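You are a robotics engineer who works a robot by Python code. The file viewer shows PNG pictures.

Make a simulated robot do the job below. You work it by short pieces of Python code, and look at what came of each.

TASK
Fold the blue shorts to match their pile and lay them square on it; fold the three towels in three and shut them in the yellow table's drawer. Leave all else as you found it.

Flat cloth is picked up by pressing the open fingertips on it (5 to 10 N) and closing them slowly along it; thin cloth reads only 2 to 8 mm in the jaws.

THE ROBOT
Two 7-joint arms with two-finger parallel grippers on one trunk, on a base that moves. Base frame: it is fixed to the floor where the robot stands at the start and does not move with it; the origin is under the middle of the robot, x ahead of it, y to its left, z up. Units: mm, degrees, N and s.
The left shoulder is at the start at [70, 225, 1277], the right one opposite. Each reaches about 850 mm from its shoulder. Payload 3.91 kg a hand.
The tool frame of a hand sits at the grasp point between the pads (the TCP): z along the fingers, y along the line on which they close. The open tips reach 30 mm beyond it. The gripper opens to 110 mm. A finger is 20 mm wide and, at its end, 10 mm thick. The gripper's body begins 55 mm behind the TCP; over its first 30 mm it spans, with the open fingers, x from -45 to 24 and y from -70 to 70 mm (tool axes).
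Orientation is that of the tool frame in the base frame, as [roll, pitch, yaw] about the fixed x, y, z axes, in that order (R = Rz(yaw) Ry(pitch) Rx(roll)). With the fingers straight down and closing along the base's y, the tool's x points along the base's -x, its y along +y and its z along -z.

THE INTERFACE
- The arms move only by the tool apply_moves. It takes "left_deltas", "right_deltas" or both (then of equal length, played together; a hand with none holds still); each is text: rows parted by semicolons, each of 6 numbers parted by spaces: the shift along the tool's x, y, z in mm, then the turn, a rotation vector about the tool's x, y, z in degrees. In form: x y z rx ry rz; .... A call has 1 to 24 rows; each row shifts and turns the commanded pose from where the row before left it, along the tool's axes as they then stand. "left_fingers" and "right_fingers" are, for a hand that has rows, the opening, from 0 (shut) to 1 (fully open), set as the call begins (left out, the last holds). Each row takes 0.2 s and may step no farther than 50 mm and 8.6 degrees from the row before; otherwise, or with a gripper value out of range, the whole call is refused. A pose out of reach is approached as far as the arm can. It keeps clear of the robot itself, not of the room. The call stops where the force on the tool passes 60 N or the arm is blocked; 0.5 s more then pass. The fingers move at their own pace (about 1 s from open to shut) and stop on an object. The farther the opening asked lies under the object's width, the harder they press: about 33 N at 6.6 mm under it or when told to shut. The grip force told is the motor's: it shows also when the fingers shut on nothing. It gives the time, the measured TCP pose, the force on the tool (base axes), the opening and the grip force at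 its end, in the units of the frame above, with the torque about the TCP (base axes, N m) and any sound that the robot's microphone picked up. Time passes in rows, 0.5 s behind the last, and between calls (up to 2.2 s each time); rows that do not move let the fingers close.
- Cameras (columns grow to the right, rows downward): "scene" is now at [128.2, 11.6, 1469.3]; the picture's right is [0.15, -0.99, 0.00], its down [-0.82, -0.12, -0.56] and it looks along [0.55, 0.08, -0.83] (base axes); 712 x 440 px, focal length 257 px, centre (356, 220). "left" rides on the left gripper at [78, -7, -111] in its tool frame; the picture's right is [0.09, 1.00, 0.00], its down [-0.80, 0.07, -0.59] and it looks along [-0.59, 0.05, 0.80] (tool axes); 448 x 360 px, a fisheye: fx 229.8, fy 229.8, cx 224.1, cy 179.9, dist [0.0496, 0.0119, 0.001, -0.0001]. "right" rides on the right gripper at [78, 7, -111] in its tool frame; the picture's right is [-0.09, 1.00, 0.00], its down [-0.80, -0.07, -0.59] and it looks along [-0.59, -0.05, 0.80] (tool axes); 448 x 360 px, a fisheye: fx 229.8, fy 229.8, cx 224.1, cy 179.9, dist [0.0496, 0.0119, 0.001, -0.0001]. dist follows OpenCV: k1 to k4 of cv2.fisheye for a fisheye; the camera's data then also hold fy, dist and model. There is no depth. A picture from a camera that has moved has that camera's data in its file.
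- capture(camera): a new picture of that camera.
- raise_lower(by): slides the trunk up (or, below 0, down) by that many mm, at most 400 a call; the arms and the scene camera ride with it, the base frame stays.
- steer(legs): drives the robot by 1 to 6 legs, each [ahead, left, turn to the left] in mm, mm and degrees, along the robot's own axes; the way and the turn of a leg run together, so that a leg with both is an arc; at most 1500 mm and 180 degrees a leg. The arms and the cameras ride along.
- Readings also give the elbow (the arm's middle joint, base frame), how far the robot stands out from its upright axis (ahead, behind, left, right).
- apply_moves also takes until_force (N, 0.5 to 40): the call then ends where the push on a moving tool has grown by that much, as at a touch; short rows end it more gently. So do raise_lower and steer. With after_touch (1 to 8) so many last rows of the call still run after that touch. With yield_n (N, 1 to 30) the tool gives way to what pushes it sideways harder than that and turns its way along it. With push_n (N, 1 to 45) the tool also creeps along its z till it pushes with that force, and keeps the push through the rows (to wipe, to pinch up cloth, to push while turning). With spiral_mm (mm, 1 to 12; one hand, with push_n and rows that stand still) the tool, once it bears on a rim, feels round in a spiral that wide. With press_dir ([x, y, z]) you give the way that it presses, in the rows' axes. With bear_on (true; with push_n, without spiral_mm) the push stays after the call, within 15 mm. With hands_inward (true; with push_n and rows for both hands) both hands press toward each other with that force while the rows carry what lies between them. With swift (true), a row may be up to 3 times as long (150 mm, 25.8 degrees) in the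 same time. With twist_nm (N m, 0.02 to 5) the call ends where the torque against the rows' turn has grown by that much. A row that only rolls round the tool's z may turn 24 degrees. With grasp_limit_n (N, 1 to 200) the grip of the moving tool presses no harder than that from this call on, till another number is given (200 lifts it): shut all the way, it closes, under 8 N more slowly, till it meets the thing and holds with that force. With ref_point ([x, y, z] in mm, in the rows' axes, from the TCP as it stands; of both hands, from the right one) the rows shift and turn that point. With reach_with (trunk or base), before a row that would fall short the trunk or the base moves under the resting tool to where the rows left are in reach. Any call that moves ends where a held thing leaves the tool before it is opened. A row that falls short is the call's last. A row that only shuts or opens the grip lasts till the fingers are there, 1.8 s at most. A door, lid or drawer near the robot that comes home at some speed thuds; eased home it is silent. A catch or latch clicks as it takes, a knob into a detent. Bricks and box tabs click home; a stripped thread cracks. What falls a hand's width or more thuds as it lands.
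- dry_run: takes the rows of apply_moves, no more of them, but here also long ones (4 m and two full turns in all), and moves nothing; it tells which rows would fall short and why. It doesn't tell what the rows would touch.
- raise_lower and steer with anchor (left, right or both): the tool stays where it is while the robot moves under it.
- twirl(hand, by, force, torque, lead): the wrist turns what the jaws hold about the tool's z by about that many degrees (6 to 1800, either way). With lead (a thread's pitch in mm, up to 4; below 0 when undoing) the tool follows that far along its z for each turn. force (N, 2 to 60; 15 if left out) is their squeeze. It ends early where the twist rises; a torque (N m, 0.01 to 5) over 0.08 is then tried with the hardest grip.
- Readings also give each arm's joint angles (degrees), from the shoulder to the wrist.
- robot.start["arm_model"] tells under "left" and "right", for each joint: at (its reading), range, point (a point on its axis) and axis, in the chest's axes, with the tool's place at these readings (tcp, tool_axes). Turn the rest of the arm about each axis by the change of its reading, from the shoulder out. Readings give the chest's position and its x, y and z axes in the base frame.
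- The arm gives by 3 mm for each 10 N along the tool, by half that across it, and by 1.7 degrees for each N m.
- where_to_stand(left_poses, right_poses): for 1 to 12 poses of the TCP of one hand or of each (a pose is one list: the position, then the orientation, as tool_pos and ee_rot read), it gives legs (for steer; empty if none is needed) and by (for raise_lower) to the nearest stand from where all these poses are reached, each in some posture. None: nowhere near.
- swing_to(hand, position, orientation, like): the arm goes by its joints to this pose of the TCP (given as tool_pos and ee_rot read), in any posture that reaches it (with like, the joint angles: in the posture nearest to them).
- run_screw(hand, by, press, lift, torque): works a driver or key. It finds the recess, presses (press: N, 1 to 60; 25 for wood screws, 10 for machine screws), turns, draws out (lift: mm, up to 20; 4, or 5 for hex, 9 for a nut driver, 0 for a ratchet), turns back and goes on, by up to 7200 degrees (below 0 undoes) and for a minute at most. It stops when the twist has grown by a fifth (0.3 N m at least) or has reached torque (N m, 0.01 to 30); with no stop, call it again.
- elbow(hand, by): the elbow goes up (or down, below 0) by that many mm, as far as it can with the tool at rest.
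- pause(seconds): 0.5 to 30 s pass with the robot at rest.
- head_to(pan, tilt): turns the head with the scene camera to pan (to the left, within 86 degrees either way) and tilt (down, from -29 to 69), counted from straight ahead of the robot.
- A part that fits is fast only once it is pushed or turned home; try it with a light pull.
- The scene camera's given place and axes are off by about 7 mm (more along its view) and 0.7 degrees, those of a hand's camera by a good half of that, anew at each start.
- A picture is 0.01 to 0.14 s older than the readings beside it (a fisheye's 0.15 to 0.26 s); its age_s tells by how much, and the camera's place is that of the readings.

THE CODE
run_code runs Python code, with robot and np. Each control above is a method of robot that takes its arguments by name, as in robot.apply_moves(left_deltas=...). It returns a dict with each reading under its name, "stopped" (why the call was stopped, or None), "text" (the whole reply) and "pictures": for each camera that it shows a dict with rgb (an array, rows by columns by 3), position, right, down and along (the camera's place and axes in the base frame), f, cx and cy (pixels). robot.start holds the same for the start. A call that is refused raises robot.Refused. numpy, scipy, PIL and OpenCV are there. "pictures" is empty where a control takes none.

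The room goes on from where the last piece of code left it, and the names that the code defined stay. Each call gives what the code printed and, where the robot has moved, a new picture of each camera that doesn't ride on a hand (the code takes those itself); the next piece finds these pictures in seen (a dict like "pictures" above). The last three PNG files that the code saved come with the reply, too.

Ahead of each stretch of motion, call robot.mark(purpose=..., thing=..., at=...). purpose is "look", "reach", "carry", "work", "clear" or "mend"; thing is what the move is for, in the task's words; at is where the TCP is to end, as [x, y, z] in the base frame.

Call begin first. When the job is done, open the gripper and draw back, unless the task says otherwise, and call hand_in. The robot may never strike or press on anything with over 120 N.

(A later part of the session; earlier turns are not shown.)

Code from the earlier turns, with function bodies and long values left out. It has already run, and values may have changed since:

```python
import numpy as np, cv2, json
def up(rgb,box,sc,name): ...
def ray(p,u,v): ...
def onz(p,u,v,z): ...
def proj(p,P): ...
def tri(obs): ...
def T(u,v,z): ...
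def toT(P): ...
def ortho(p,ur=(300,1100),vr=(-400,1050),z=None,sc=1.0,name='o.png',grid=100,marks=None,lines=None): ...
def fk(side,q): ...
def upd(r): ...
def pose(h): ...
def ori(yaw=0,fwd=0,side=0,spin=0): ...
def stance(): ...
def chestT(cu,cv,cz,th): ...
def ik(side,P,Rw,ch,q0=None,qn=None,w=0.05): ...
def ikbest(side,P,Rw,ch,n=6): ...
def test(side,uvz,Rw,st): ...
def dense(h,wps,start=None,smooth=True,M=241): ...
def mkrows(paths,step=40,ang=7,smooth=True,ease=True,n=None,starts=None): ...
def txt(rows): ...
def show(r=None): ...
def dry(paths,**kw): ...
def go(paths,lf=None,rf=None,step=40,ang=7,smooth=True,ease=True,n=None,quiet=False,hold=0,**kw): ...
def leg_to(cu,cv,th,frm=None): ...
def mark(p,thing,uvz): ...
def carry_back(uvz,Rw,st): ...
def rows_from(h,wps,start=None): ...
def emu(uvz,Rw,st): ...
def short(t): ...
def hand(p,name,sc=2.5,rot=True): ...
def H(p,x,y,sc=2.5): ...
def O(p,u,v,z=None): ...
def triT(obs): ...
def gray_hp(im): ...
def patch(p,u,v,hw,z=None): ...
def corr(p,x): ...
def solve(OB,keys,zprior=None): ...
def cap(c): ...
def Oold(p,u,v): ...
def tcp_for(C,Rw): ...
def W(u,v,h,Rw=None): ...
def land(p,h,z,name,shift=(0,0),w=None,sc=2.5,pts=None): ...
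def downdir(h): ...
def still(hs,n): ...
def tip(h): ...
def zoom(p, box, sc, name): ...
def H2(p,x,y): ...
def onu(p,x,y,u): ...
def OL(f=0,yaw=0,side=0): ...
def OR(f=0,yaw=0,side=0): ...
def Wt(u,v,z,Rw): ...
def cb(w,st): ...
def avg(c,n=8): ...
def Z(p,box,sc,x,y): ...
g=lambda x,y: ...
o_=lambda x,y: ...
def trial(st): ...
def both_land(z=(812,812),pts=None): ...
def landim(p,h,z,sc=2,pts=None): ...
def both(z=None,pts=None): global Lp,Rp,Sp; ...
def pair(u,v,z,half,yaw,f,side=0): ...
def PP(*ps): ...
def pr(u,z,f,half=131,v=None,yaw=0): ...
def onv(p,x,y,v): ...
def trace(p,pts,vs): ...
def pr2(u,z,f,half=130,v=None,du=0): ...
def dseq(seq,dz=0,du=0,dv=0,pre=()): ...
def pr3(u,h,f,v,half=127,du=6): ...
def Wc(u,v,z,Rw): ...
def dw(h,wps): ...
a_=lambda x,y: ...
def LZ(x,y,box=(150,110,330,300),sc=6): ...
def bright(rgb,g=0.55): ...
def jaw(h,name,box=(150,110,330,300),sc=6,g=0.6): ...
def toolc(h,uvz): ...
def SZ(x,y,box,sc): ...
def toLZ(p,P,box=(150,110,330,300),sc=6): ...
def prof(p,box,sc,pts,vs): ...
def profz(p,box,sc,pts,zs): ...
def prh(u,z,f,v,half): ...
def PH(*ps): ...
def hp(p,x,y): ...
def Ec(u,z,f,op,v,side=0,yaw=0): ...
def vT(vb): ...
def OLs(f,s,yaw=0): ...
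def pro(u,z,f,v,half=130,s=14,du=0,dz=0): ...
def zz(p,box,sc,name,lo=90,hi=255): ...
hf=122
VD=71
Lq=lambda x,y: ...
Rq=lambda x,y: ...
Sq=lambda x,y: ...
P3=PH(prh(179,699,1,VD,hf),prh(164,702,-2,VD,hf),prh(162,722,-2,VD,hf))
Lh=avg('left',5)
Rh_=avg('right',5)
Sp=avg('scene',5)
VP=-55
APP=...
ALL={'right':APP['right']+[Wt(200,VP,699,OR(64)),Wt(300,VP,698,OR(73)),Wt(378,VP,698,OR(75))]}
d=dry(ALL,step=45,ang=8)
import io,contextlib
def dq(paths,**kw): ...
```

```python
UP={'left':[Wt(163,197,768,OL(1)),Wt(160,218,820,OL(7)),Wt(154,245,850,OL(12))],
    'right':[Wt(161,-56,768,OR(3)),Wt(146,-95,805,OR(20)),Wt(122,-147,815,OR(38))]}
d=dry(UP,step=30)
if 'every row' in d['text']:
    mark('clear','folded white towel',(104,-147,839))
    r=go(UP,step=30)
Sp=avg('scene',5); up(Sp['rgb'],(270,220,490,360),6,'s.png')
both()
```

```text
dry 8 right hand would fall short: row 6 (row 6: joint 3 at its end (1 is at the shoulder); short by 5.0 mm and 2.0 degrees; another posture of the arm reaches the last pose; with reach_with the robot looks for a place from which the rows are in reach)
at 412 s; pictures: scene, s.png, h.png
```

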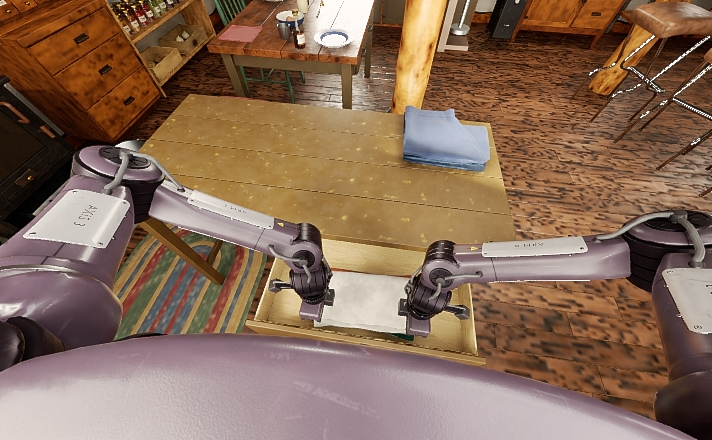

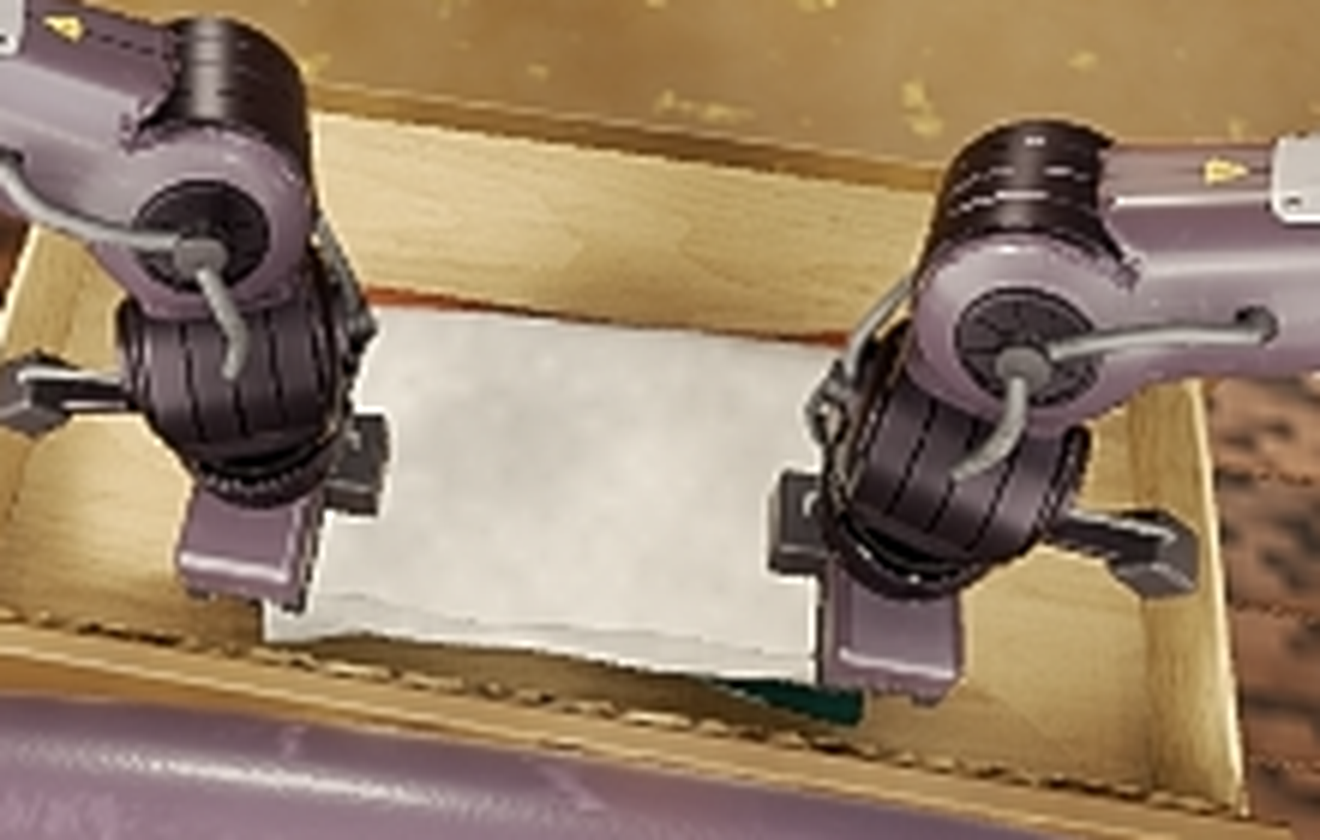

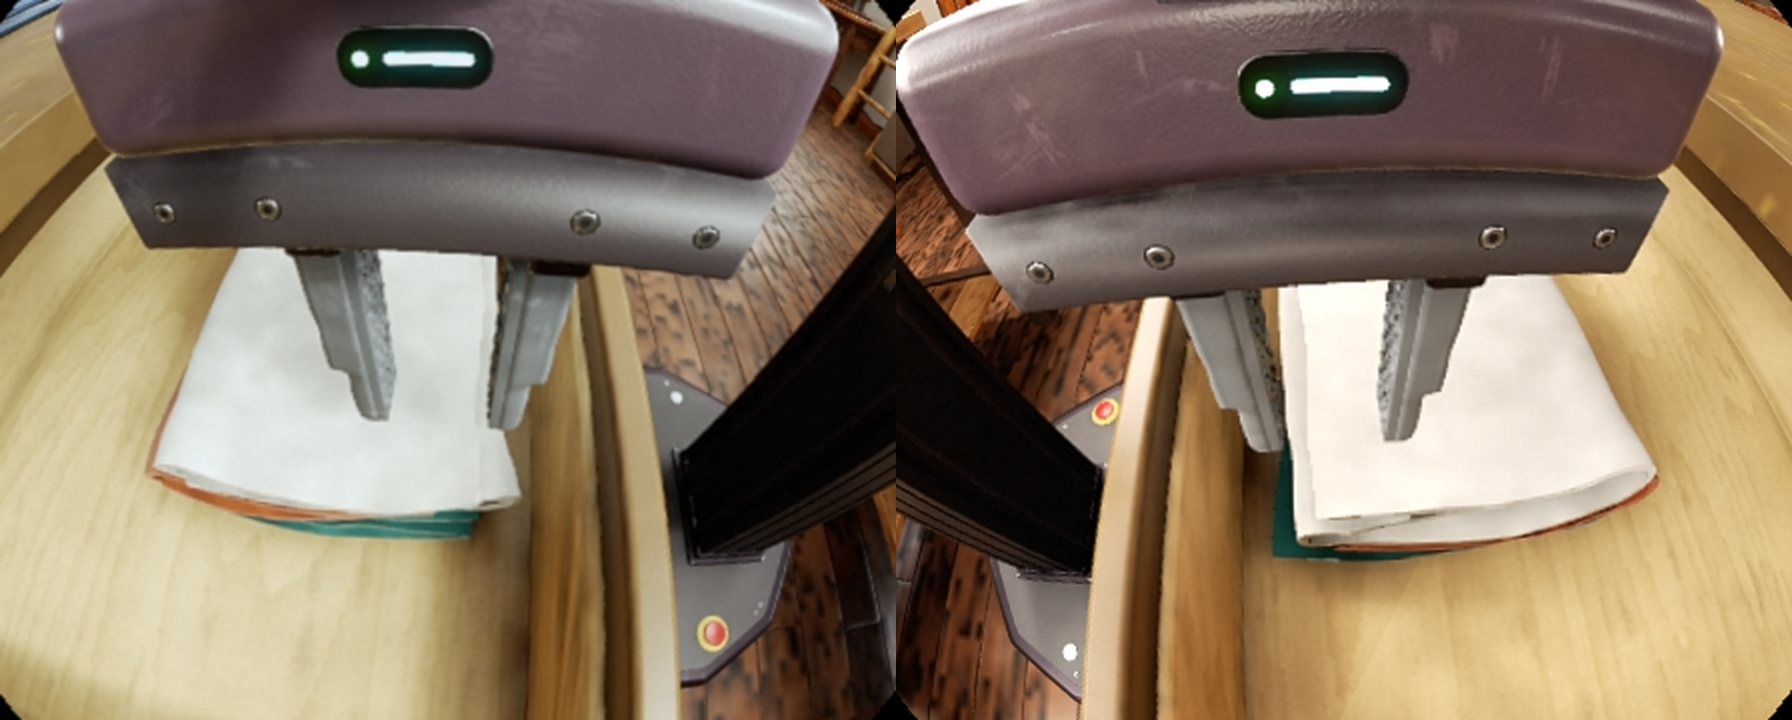

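```python
am=robot.start['arm_model']['right']
try: print([j['range'] for j in am['joints']])
except Exception as e: print(str(am)[:900])
def seq(du,dv,fh=78):
    # poses relative to the present stand, if the base then moves by du,dv
    a=[Wt(163,-54,768,OR(2)),Wt((163+140-du)/2,(-54+130-dv)/2,805,OR(14)),Wt(130-du,110-dv,812,OR(30))]
    b=[Wt(62-du,85-dv,790,OR(55)),Wt(28-du,74-dv,720,OR(fh-4)),Wt(36-du,72-dv,673,OR(fh)),Wt(76-du,72-dv,665,OR(fh))]
    c=[Wt(366-du,72-dv,665,OR(fh))]
    return a,b,c
for du in (-27,-80,-130):
    for dv in (150,200,245,300):
        a,b,c=seq(du,dv)
        print(du,dv,dq({'right':a+b+c},step=45,ang=8,ease=False)[:170])
```

```text
{'at': [54.97, 20.88, -91.34, 103.89, -83.77, -35.09, 171.4], 'range': [[-66.0, 170.0], [-23.0, 147.0], [-147.0, 147.0], [2.0, 144.0], [-84.0, 84.0], [-115.0, 115.0], [-172.0, 172.0]], 'point': [[66.9, -155.4, 0.3], [66.9, -225.4, 0.3], [135.9, -257.5, -47.8], [302.4, -313.6, -164.6], [343.4, -33.2, -201.1], [300.9, -26.8, -262.6], [301.1, -26.7, -317.6]], 'axis': [[0.0, -1.0, -0.0003], [-0.5721, 0.0003, -0.8202], [0.7663, -0.3563, -0.5346], [0.5788, 0.0216, 0.8152], [0.8108, -0.1217, -0.5725], [0.1491, 0.9888, 0.001], [0.003, 0.0006, -1.0]], 'slides': [False, False, False, False, False, False, False], 'tcp': [301.5, -26.7, -452.6], 'tool_axes': [[-1.0, -0.0004, -0.003], [-0.0004, 1.0, 0.0006], [0.003, 0.0006, -1.0]]}
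-27 150 right hand would fall short: row 6, 7, 8, 9, 10, 11 (row 6: the arm would meet the robot's body; short by 25.0 mm and 8.0 degrees; another posture of the arm reaches the 
-27 200 right hand would fall short: row 8, 9, 10, 11, 15, 16, 17, 18, 19 (row 8: joint 3, 6 at its end (1 is at the shoulder); short by 10.0 mm and 3.0 degrees; another posture 
-27 245 right hand would fall short: row 5 (row 5: joint 3 at its end (1 is at the shoulder); short by 16.0 mm and 6.0 degrees; another posture of the arm reaches the last pose; 
-27 300 every row is in reach
-80 150 right hand would fall short: row 9, 10, 11, 15, 16, 17, 18, 19 (row 9: joint 3, 6 at its end (1 is at the shoulder); short by 12.0 mm and 3.0 degrees; another posture of 
-80 200 right hand would fall short: row 6 (row 6: joint 3 at its end (1 is at the shoulder); short by 13.0 mm and 4.0 degrees; another posture of the arm reaches the last pose; 
-80 245 every row is in reach
-80 300 every row is in reach
-130 150 right hand would fall short: row 10, 11, 14, 15, 16, 17, 18, 19 (row 10: joint 3, 6 at its end (1 is at the shoulder); short by 18.0 mm and 4.0 degrees; another posture o
-130 200 every row is in reach
-130 245 every row is in reach
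-130 300 every row is in reach
at 412 s; pictures: scene
```

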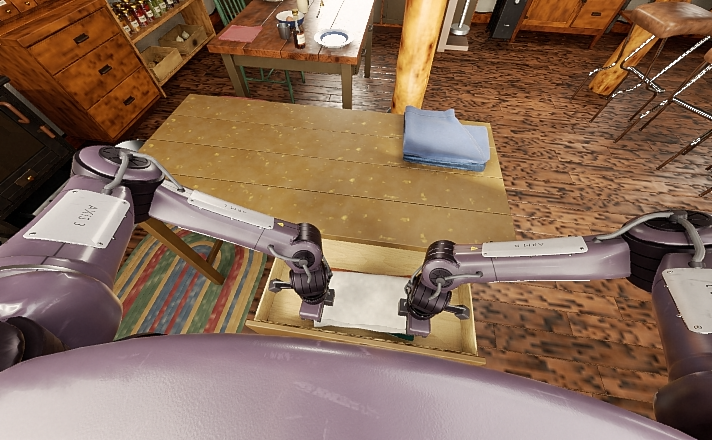

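```python
Lh=avg('left',5); Rh_=avg('right',5)
for p,n in ((Lh,'l.png'),(Rh_,'r.png')):
    q=dict(p); q['rgb']=bright(p['rgb'],0.6)
    ortho(q,(-1100,300),(-700,1100),0,0.6,n,100)
up(np.ascontiguousarray(bright(Rh_['rgb'],0.55)[::-1,::-1]),(0,0,200,360),4,'r2.png')
```

```text
at 412 s; pictures: l.png, r.png, r2.png
```

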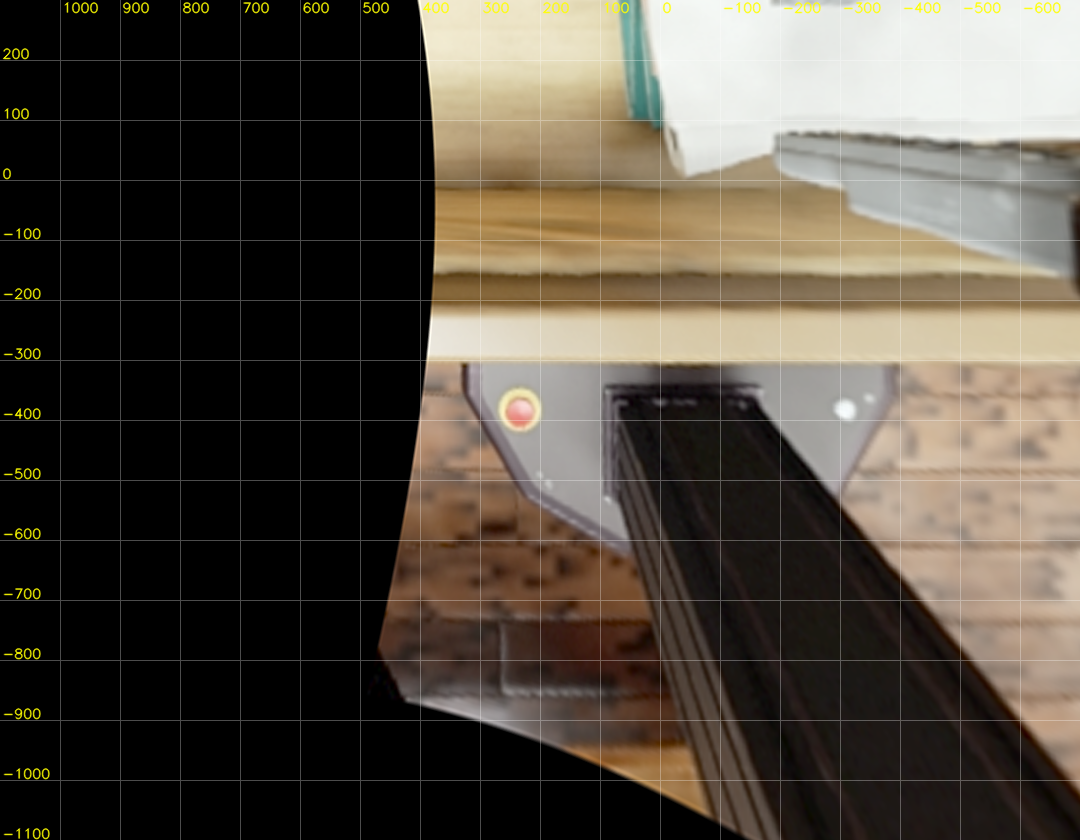

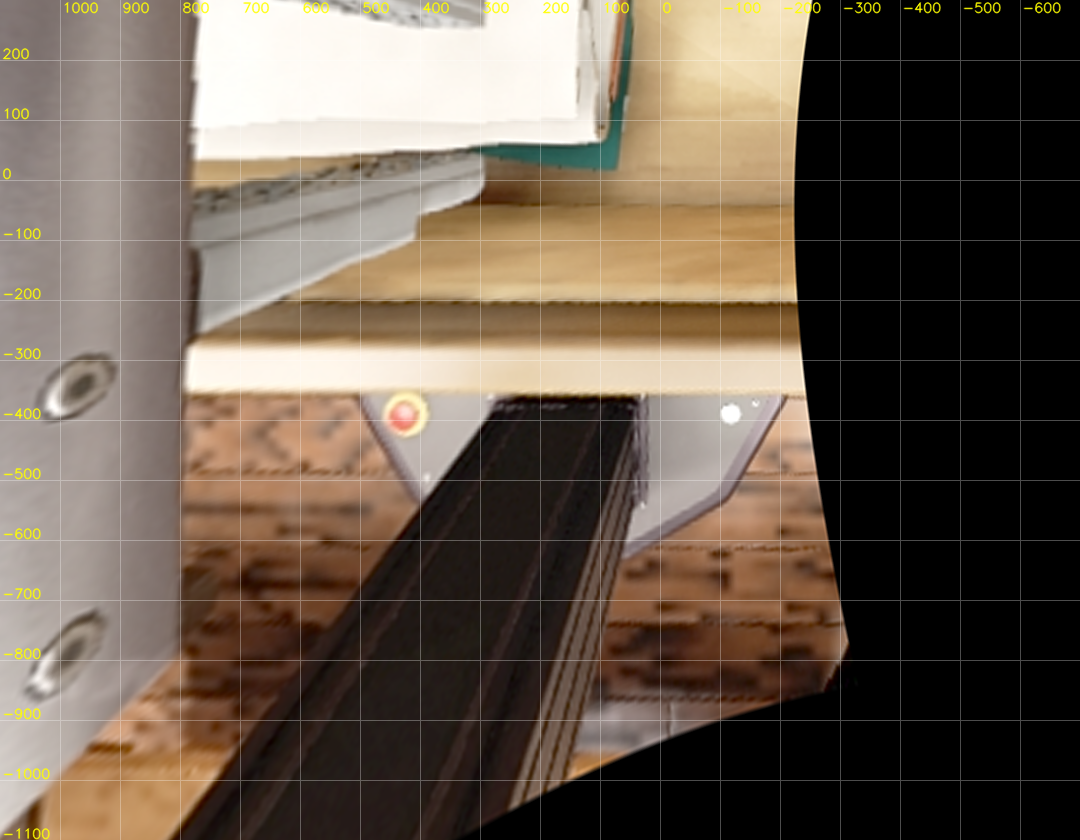

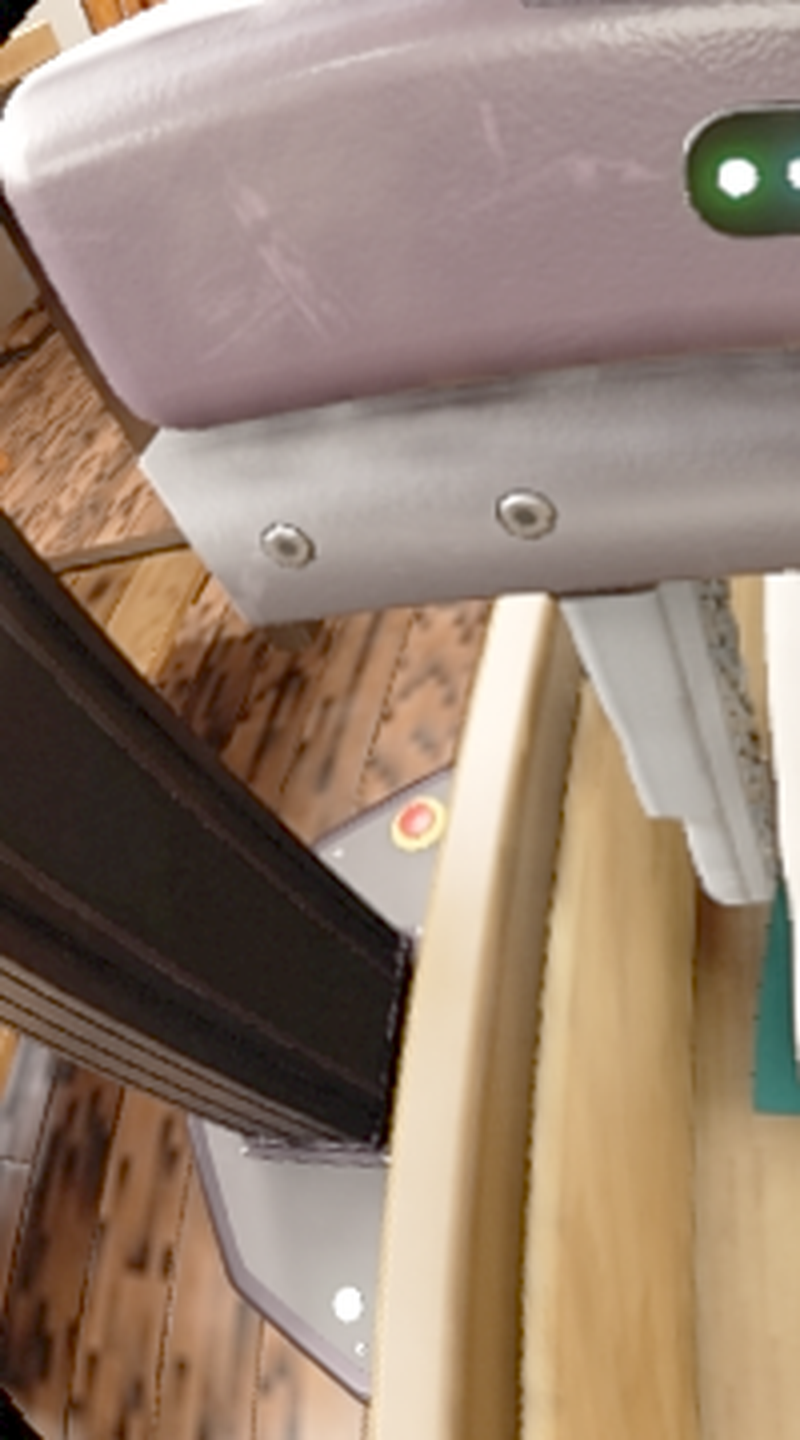

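```python
du,dv=-36,295
a,b,c=seq(du,dv)
t=dq({'right':a+b+c},step=45,ang=8,ease=False); print(t)
UP={'left':[Wt(163,197,768,OL(1)),Wt(162,215,820,OL(7)),Wt(160,235,850,OL(12))],'right':a}
d=dry(UP,step=32)
if 'every row' in d['text'] and 'every row' in t:
    mark('clear','folded white towel',(130-du-15,110-dv,838))
    r=go(UP,step=32)
Sp=avg('scene',5); up(Sp['rgb'],(270,220,490,360),6,'s.png')
both()
```

```text
every row is in reach
dry 7 every row is in reach
left [153.6 234.3 879.6] z [ 0.21  0.   -0.98] y [ 0.98 -0.    0.21] F [ 1.3  0.  -0.5] w 31.7 g 0.2 q [88, 49, -120, 138, -68, -36, 84] el [ 142.  505. 1238.]
right [ 150.5 -184.8  838.6] z [ 0.5   0.01 -0.87] y [-0.87  0.   -0.5 ] F [-1.  -0.8 -0.9] w 32.0 g 0.0 q [67, 84, -135, 138, 14, -52, -6] el [ -31. -457. 1224.]
chest [-135.1   64.6 1254.6] th 0.0 t 414.3
left joints allow a turn about the tool's z of: [260.0, -90.0] | right joints allow a turn about the tool's z of: [180.0, -170.0]
at 414 s; pictures: scene, s.png, h.png
```

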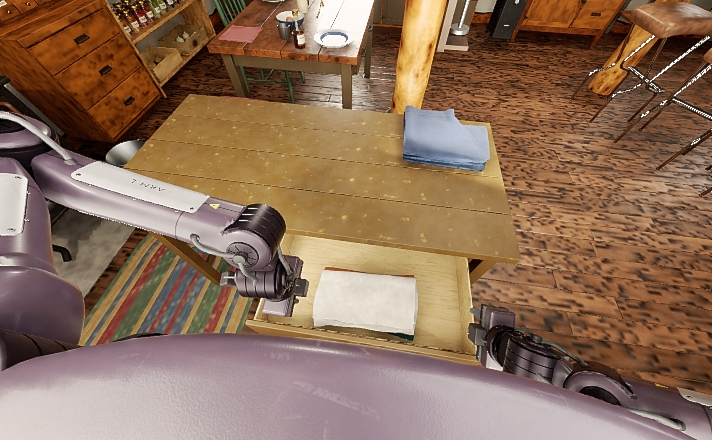

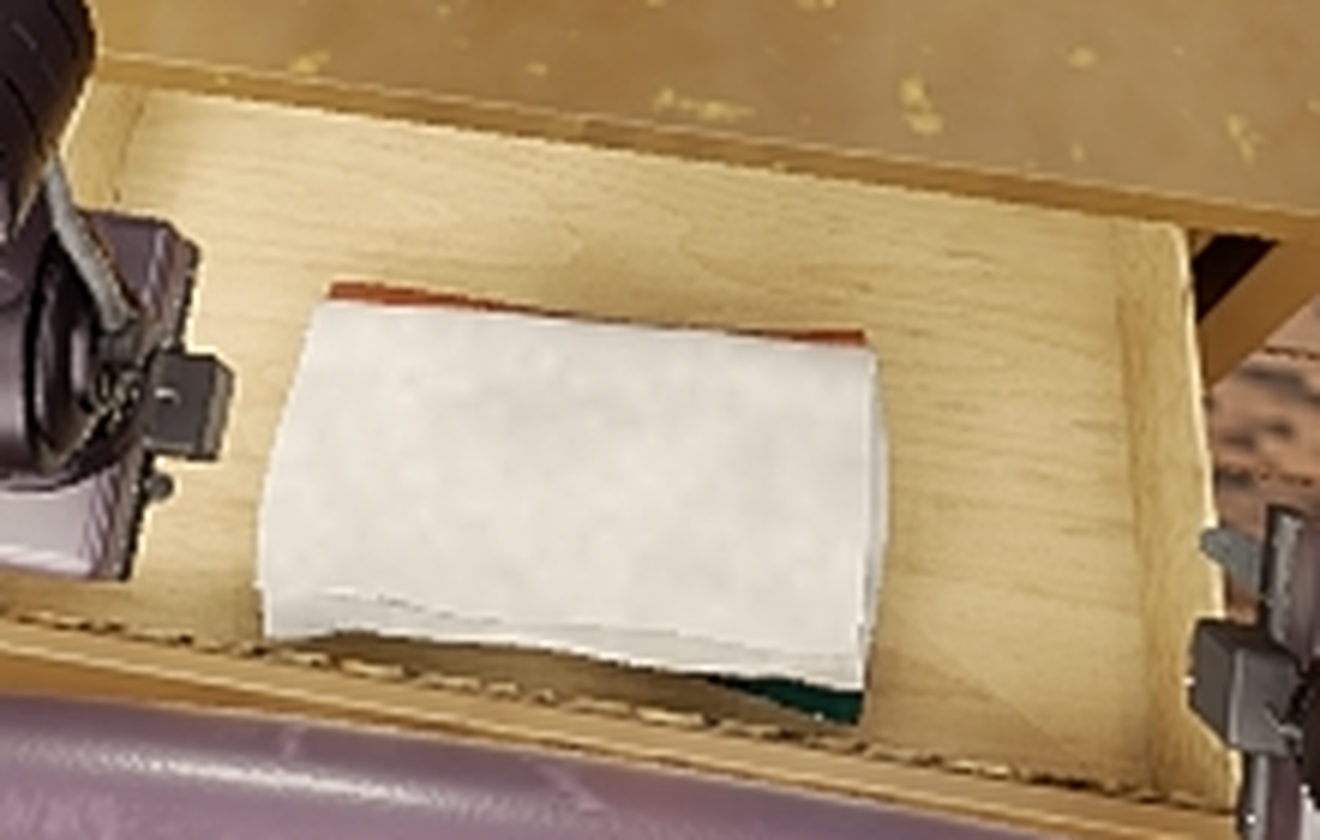

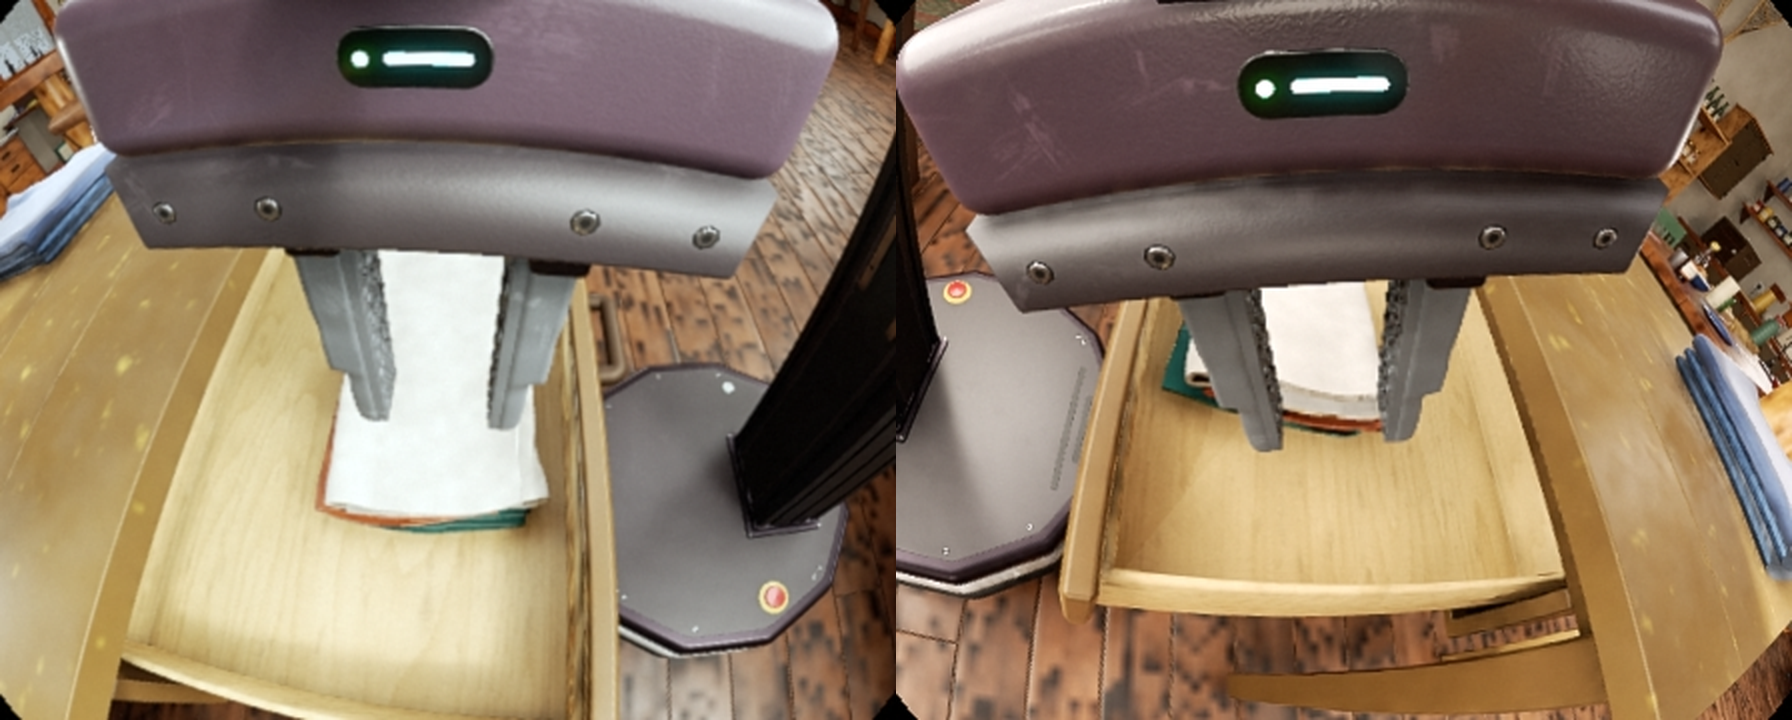

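```python
bs2=(270,220,490,360); Sq=lambda x,y:(Sp,)+SZ(x,y,bs2,6)
print('near-left',triT([H2(Lp,548,497),Sq(268,636)]))
print('far-left',triT([H2(Lp,330,502),Sq(322,303)]))
print('near-right',triT([H2(Rp,1188-896,376),Sq(862,688)]))
print('handle', toT(onz(*H2(Lp,620,375),668)).round(0), toT(onz(*H2(Lp,603,298),668)).round(0))
lg=leg_to(-170,360,0); print(lg)
mark('reach','drawer handle',(115,110,838))
r=upd(robot.steer(legs=[list(map(float,lg))])); show(r)
print(tip('left'),tip('right'))
both()
```

```text
near-left (array([124.3, 208.2, 681.2]), [1.6, 1.6])
far-left (array([284.1, 217.3, 690.8]), [1.1, 1.1])
near-right (array([140. , -70.8, 664.8]), [4.3, 4.3])
handle [ 63. 101. 668.] [ 66.  12. 668.]
[-34.9, 295.4, -0.02]
left [119.6 529.  879.8] z [ 0.21  0.01 -0.98] y [ 0.98 -0.    0.21] F [ 1.1  0.4 -0.7] w 31.7 g 0.0 q [88, 49, -120, 138, -68, -36, 84] el [ 108.  801. 1238.]
right [115.6 110.2 837.7] z [ 0.5   0.   -0.87] y [-0.87  0.   -0.5 ] F [-1.1 -0.1 -0.5] w 32.0 g 0.0 q [66, 84, -135, 138, 14, -52, -7] el [ -64. -160. 1223.]
chest [-169.3  358.6 1254.6] th 0.0 t 416.5
[125.80774838 529.13077788 850.45597422] [130.63619129 110.2503926  811.71939617]
at 417 s; pictures: scene, h.png
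```

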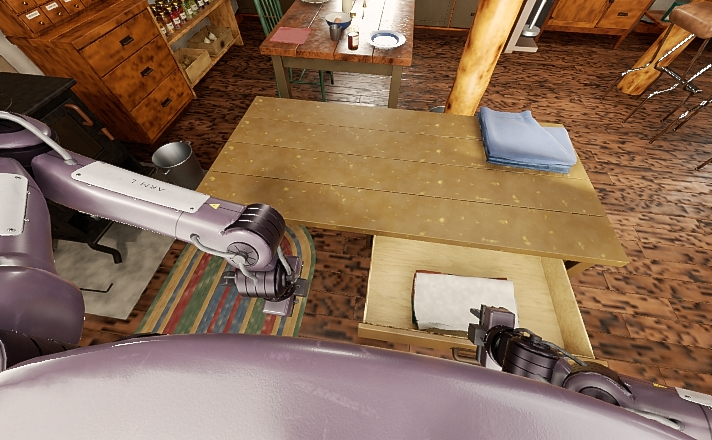

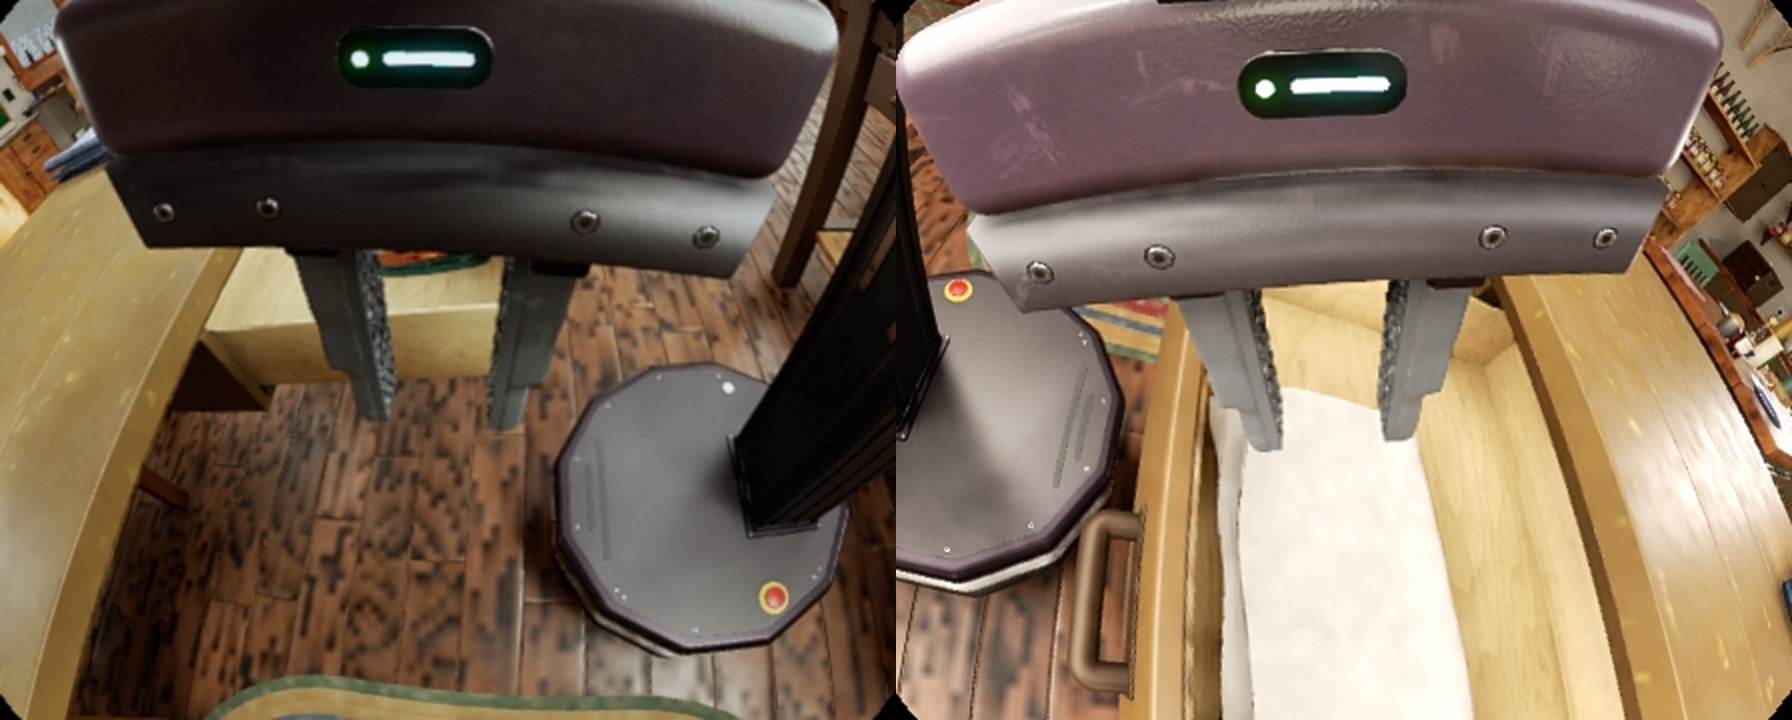

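```python
hb=[toT(onz(*H2(Rp,x-896,y),668)).round(0) for x,y in ((1096,530),(1089,600),(1083,665))]; print(hb)
HB={'right':[Wt(62,85,790,OR(55)),Wt(28,74,720,OR(74)),Wt(34,72,676,OR(78)),Wt(76,72,665,OR(78))]}
t=dq({'right':HB['right']+[Wt(366,72,665,OR(78))]},step=36); print(t)
if 'every row' in t and abs(hb[1][0]-63)<7:
    mark('reach','drawer handle',(47,72,671))
    r=go(HB,rf=40/110,step=26)
print(tip('right'))
Ra=jaw('right','r.png',(60,110,400,360),3.5)
```

```text
[array([ 57., 104., 668.]), array([ 58.,  66., 668.]), array([ 57.,  32., 668.])]
every row is in reach
left [119.3 532.  879.5] z [ 0.21  0.   -0.98] y [ 0.98 -0.    0.21] F [ 0.8  1.4 -1.7] w 31.7 g 0.2 q [88, 49, -120, 138, -68, -36, 84] el [ 107.  802. 1238.]
right [ 46.9  73.1 671.5] z [ 0.98 -0.   -0.21] y [-0.21 -0.   -0.98] F [ 0.5  0.2 -2.9] w 40.0 g 0.1 q [-29, 29, -53, 62, 71, 26, -33] el [-222.    7. 1012.]
chest [-170.6  362.5 1254.4] th 0.0 t 420.4
right joints allow a turn about the tool's z of: [290.0, -140.0]
[ 76.21996421  73.09123109 665.26268728]
Traceback (most recent call last):
  File "code214", line 8, in <module>
    Ra=jaw('right','r.png',(60,110,400,360),3.5)
  File "code91", line 5, in jaw
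    up(np.ascontiguousarray(bright(p['rgb'],g)[::-1,::-1]),box,sc,name)
    ~~^^^^^^^^^^^^^^^^^^^^^^^^^^^^^^^^^^^^^^^^^^^^^^^^^^^^^^^^^^^^^^^^^
  File "code1", line 12, in up
    im=Image.fromarray(rgb[y0:y1,x0:x1]).resize(((x1-x0)*sc,(y1-y0)*sc),Image.LANCZOS)
TypeError: 'float' object cannot be interpreted as an integer
at 420 s; pictures: scene
```

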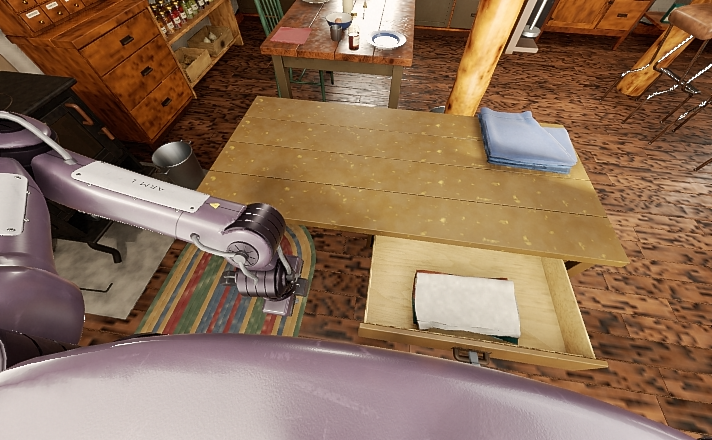

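```python
Ra=jaw('right','r.png',(60,110,400,360),4)
print(dq({'right':[Wt(356,73,665,OR(78))]},n=16,smooth=False))
```

```text
every row is in reach
at 420 s; pictures: scene, r.png
```

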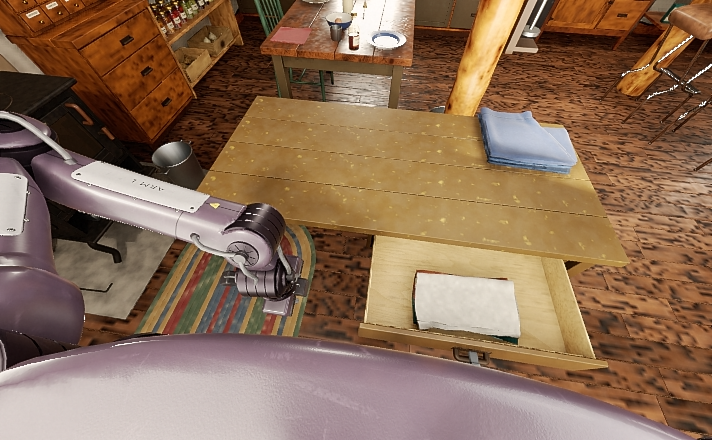

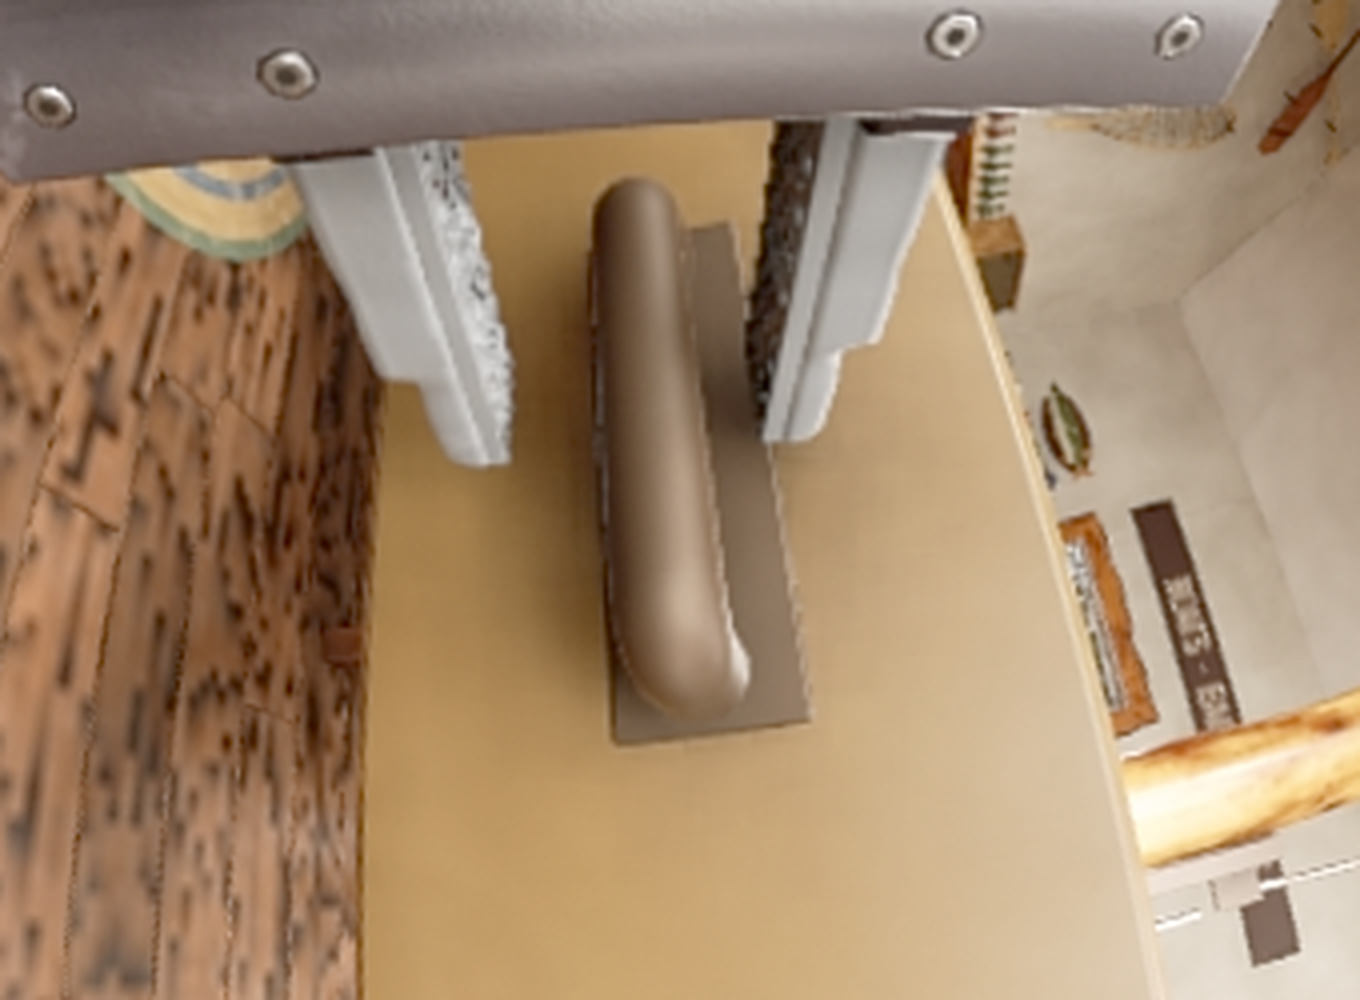

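```python
r=upd(robot.apply_moves(**still(['right'],1),right_fingers=0,grasp_limit_n=200)); show(r)
t0=tip('right'); print(t0)
if 6<r['right_grip_width']<20:
    mark('work','drawer',(325,73,671))
    r=go({'right':[Wt(354,t0[1],t0[2],OR(78))]},n=16,smooth=False,yield_n=8)
    print(r['text'][:300]); print(tip('right'))
Ra=jaw('right','r.png',(60,110,400,360),4)
```

```text
left [119.1 532.5 879.4] z [ 0.21  0.   -0.98] y [ 0.98 -0.    0.21] F [ 0.7  1.2 -2.2] w 31.7 g 0.1 q [88, 49, -120, 138, -67, -36, 84] el [ 107.  802. 1238.]
right [ 47.4  73.  674.4] z [ 0.98 -0.   -0.2 ] y [-0.2  -0.   -0.98] F [ 0.6 -0.5  4.7] w 15.6 g 32.7 q [-29, 29, -53, 62, 71, 26, -33] el [-222.    6. 1013.]
chest [-171.1  363.1 1254.6] th 0.0 t 421.1
right joints allow a turn about the tool's z of: [290.0, -140.0]
[ 76.74769187  72.973779   668.3164182 ]
left [118.8 532.  879.8] z [ 0.21  0.   -0.98] y [ 0.98 -0.    0.21] F [ 0.8  0.5 -0.2] w 31.7 g 0.2 q [88, 49, -120, 138, -68, -36, 84] el [ 107.  802. 1238.]
right [314.4  72.4 674.4] z [ 0.98  0.   -0.2 ] y [-0.2  -0.   -0.98] F [-14.9  -0.5  -6.9] w 15.6 g 33.6 q [1, 25, -49, 52, 45, 16, -38] el [-85.  24. 977.]
chest [-171.1  362.4 1254.4] th 0.0 t 424.8
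right joints allow a turn about the tool's z of: [300.0, -180.0]
clock: 424.8
left_tool_pos: [46.7, 543.1, 879.8]
left_ee_rot: [167.9, -0.2, 97.7]
left_contact_force: [0.7, 0.6, -0.2]
left_torque: [-0.07, -0.02, 0.03]
left_grip_width: 31.7
left_gripper_force: 0.2
left_joint angles: [88.2, 48.8, -120.1, 138.0, -67.5, -35.8, 84.4]
left_elbow: [-1.0, 809.0, 1238.0]

[343.79240032  72.50706916 668.52161567]
at 425 s; pictures: scene, r.png
```

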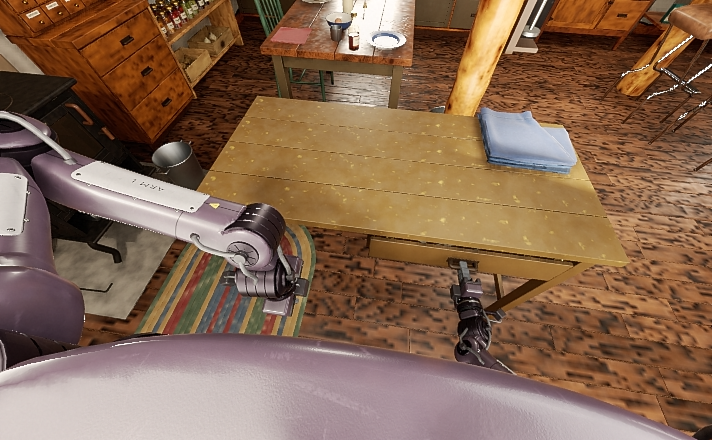

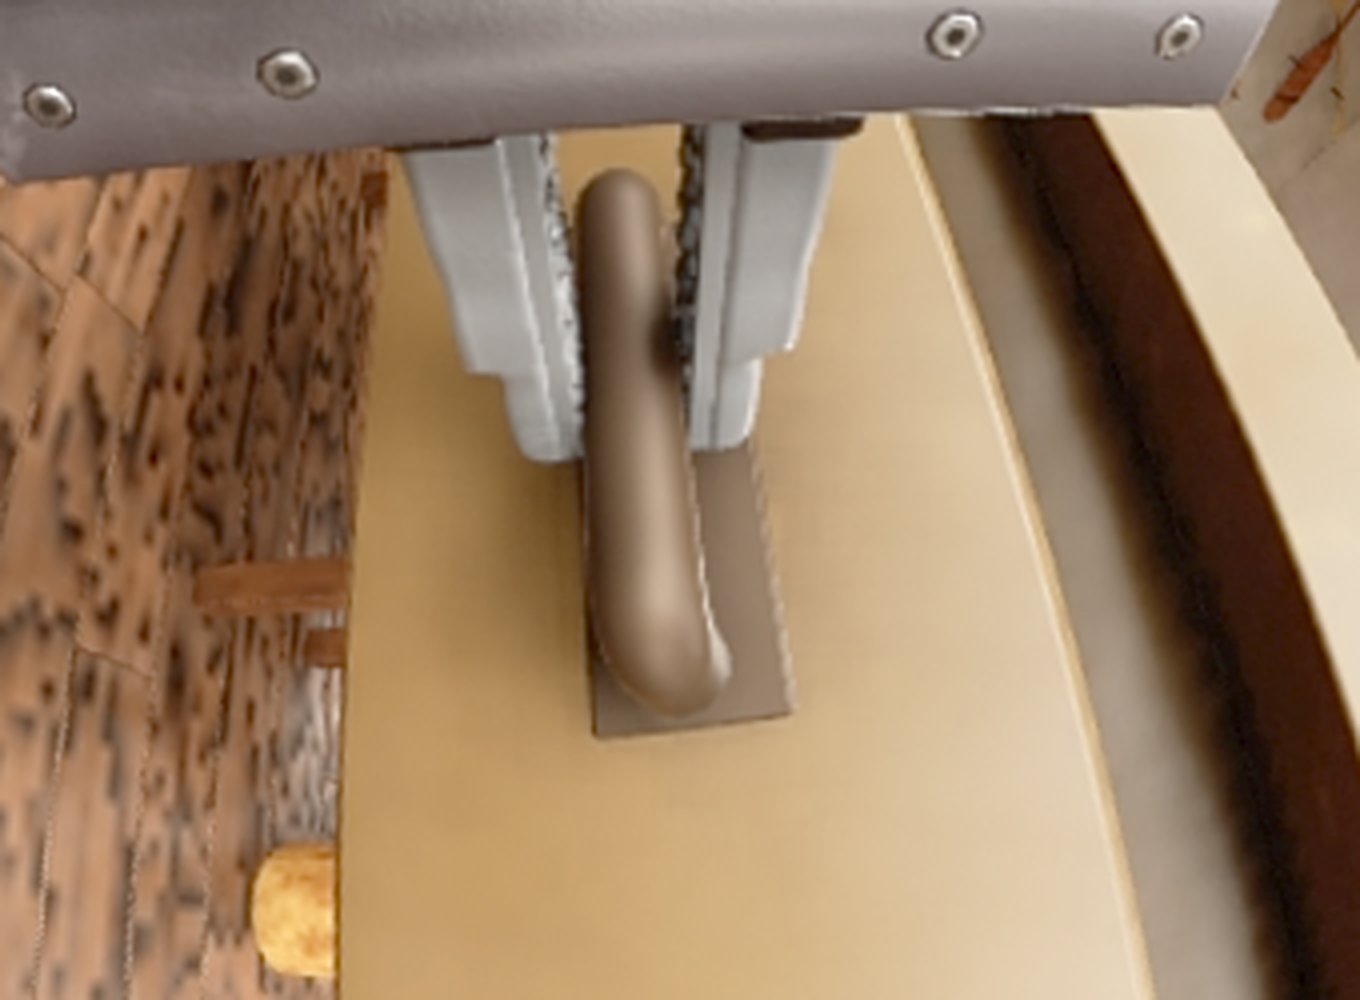

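```python
t0=tip('right')
mark('work','drawer',(337,72,674))
r=go({'right':[Wt(t0[0]+38,t0[1],t0[2],OR(78.4))]},n=10,smooth=False,ease=False,until_force=13)
print(r['stopped']); print(tip('right')); print({k:v for k,v in r.items() if 'sound' in k or 'hear' in k or 'mic' in k})
print(r['text'][-500:])
Ra=jaw('right','r.png',(60,110,400,360),4)
```

```text
STOPPED: stopped in row 9 (right hand): the force on the tool changed by as much as was asked; the commanded pose now lies on the row's line, as far along as the tool got
left [119.5 532.2 879.5] z [ 0.21  0.   -0.98] y [ 0.98 -0.    0.21] F [ 1.1 -1.1 -1.2] w 31.7 g 0.0 q [88, 49, -120, 138, -68, -36, 84] el [ 108.  802. 1238.]
right [336.2  72.4 673.8] z [ 0.98 -0.   -0.21] y [-0.21 -0.   -0.98] F [ 0.3 -1.4 -2. ] w 15.6 g 32.6 q [4, 24, -48, 50, 43, 16, -39] el [-71.  29. 976.]
chest [-169.1  362.4 1254.5] th 0.1 t 427.1
right joints allow a turn about the tool's z of: [300.0, -190.0] | heard: thud | stopped in row 9 (right hand): the force on the tool changed by as much as was asked; the commanded pose now lies on the row's line, as far along as the tool got
stopped in row 9 (right hand): the force on the tool changed by as much as was asked; the commanded pose now lies on the row's line, as far along as the tool got
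[365.51226882  72.28218445 667.56265878]
{'heard': 'thud'}
 about the tool's z of: [300.0, -190.0]
trunk travel left (down, up): [-750.0, 190.0]
robot x, y, heading: [-219.9, 336.7, 7.8]
stands out: [540.0, 260.0, 510.0, 410.0]
chest position: [-216.0, 336.6, 1254.5]
chest axes: [[0.9909, 0.1348, -0.0023], [-0.1348, 0.9909, 0.0001], [0.0023, 0.0002, 1.0]]
head pan, tilt: [8.5, 56.1]
heard: thud
stopped in row 9 (right hand): the force on the tool changed by as much as was asked; the commanded pose now lies on the row's line, as far along as the tool got
at 427 s; pictures: scene, r.png
```

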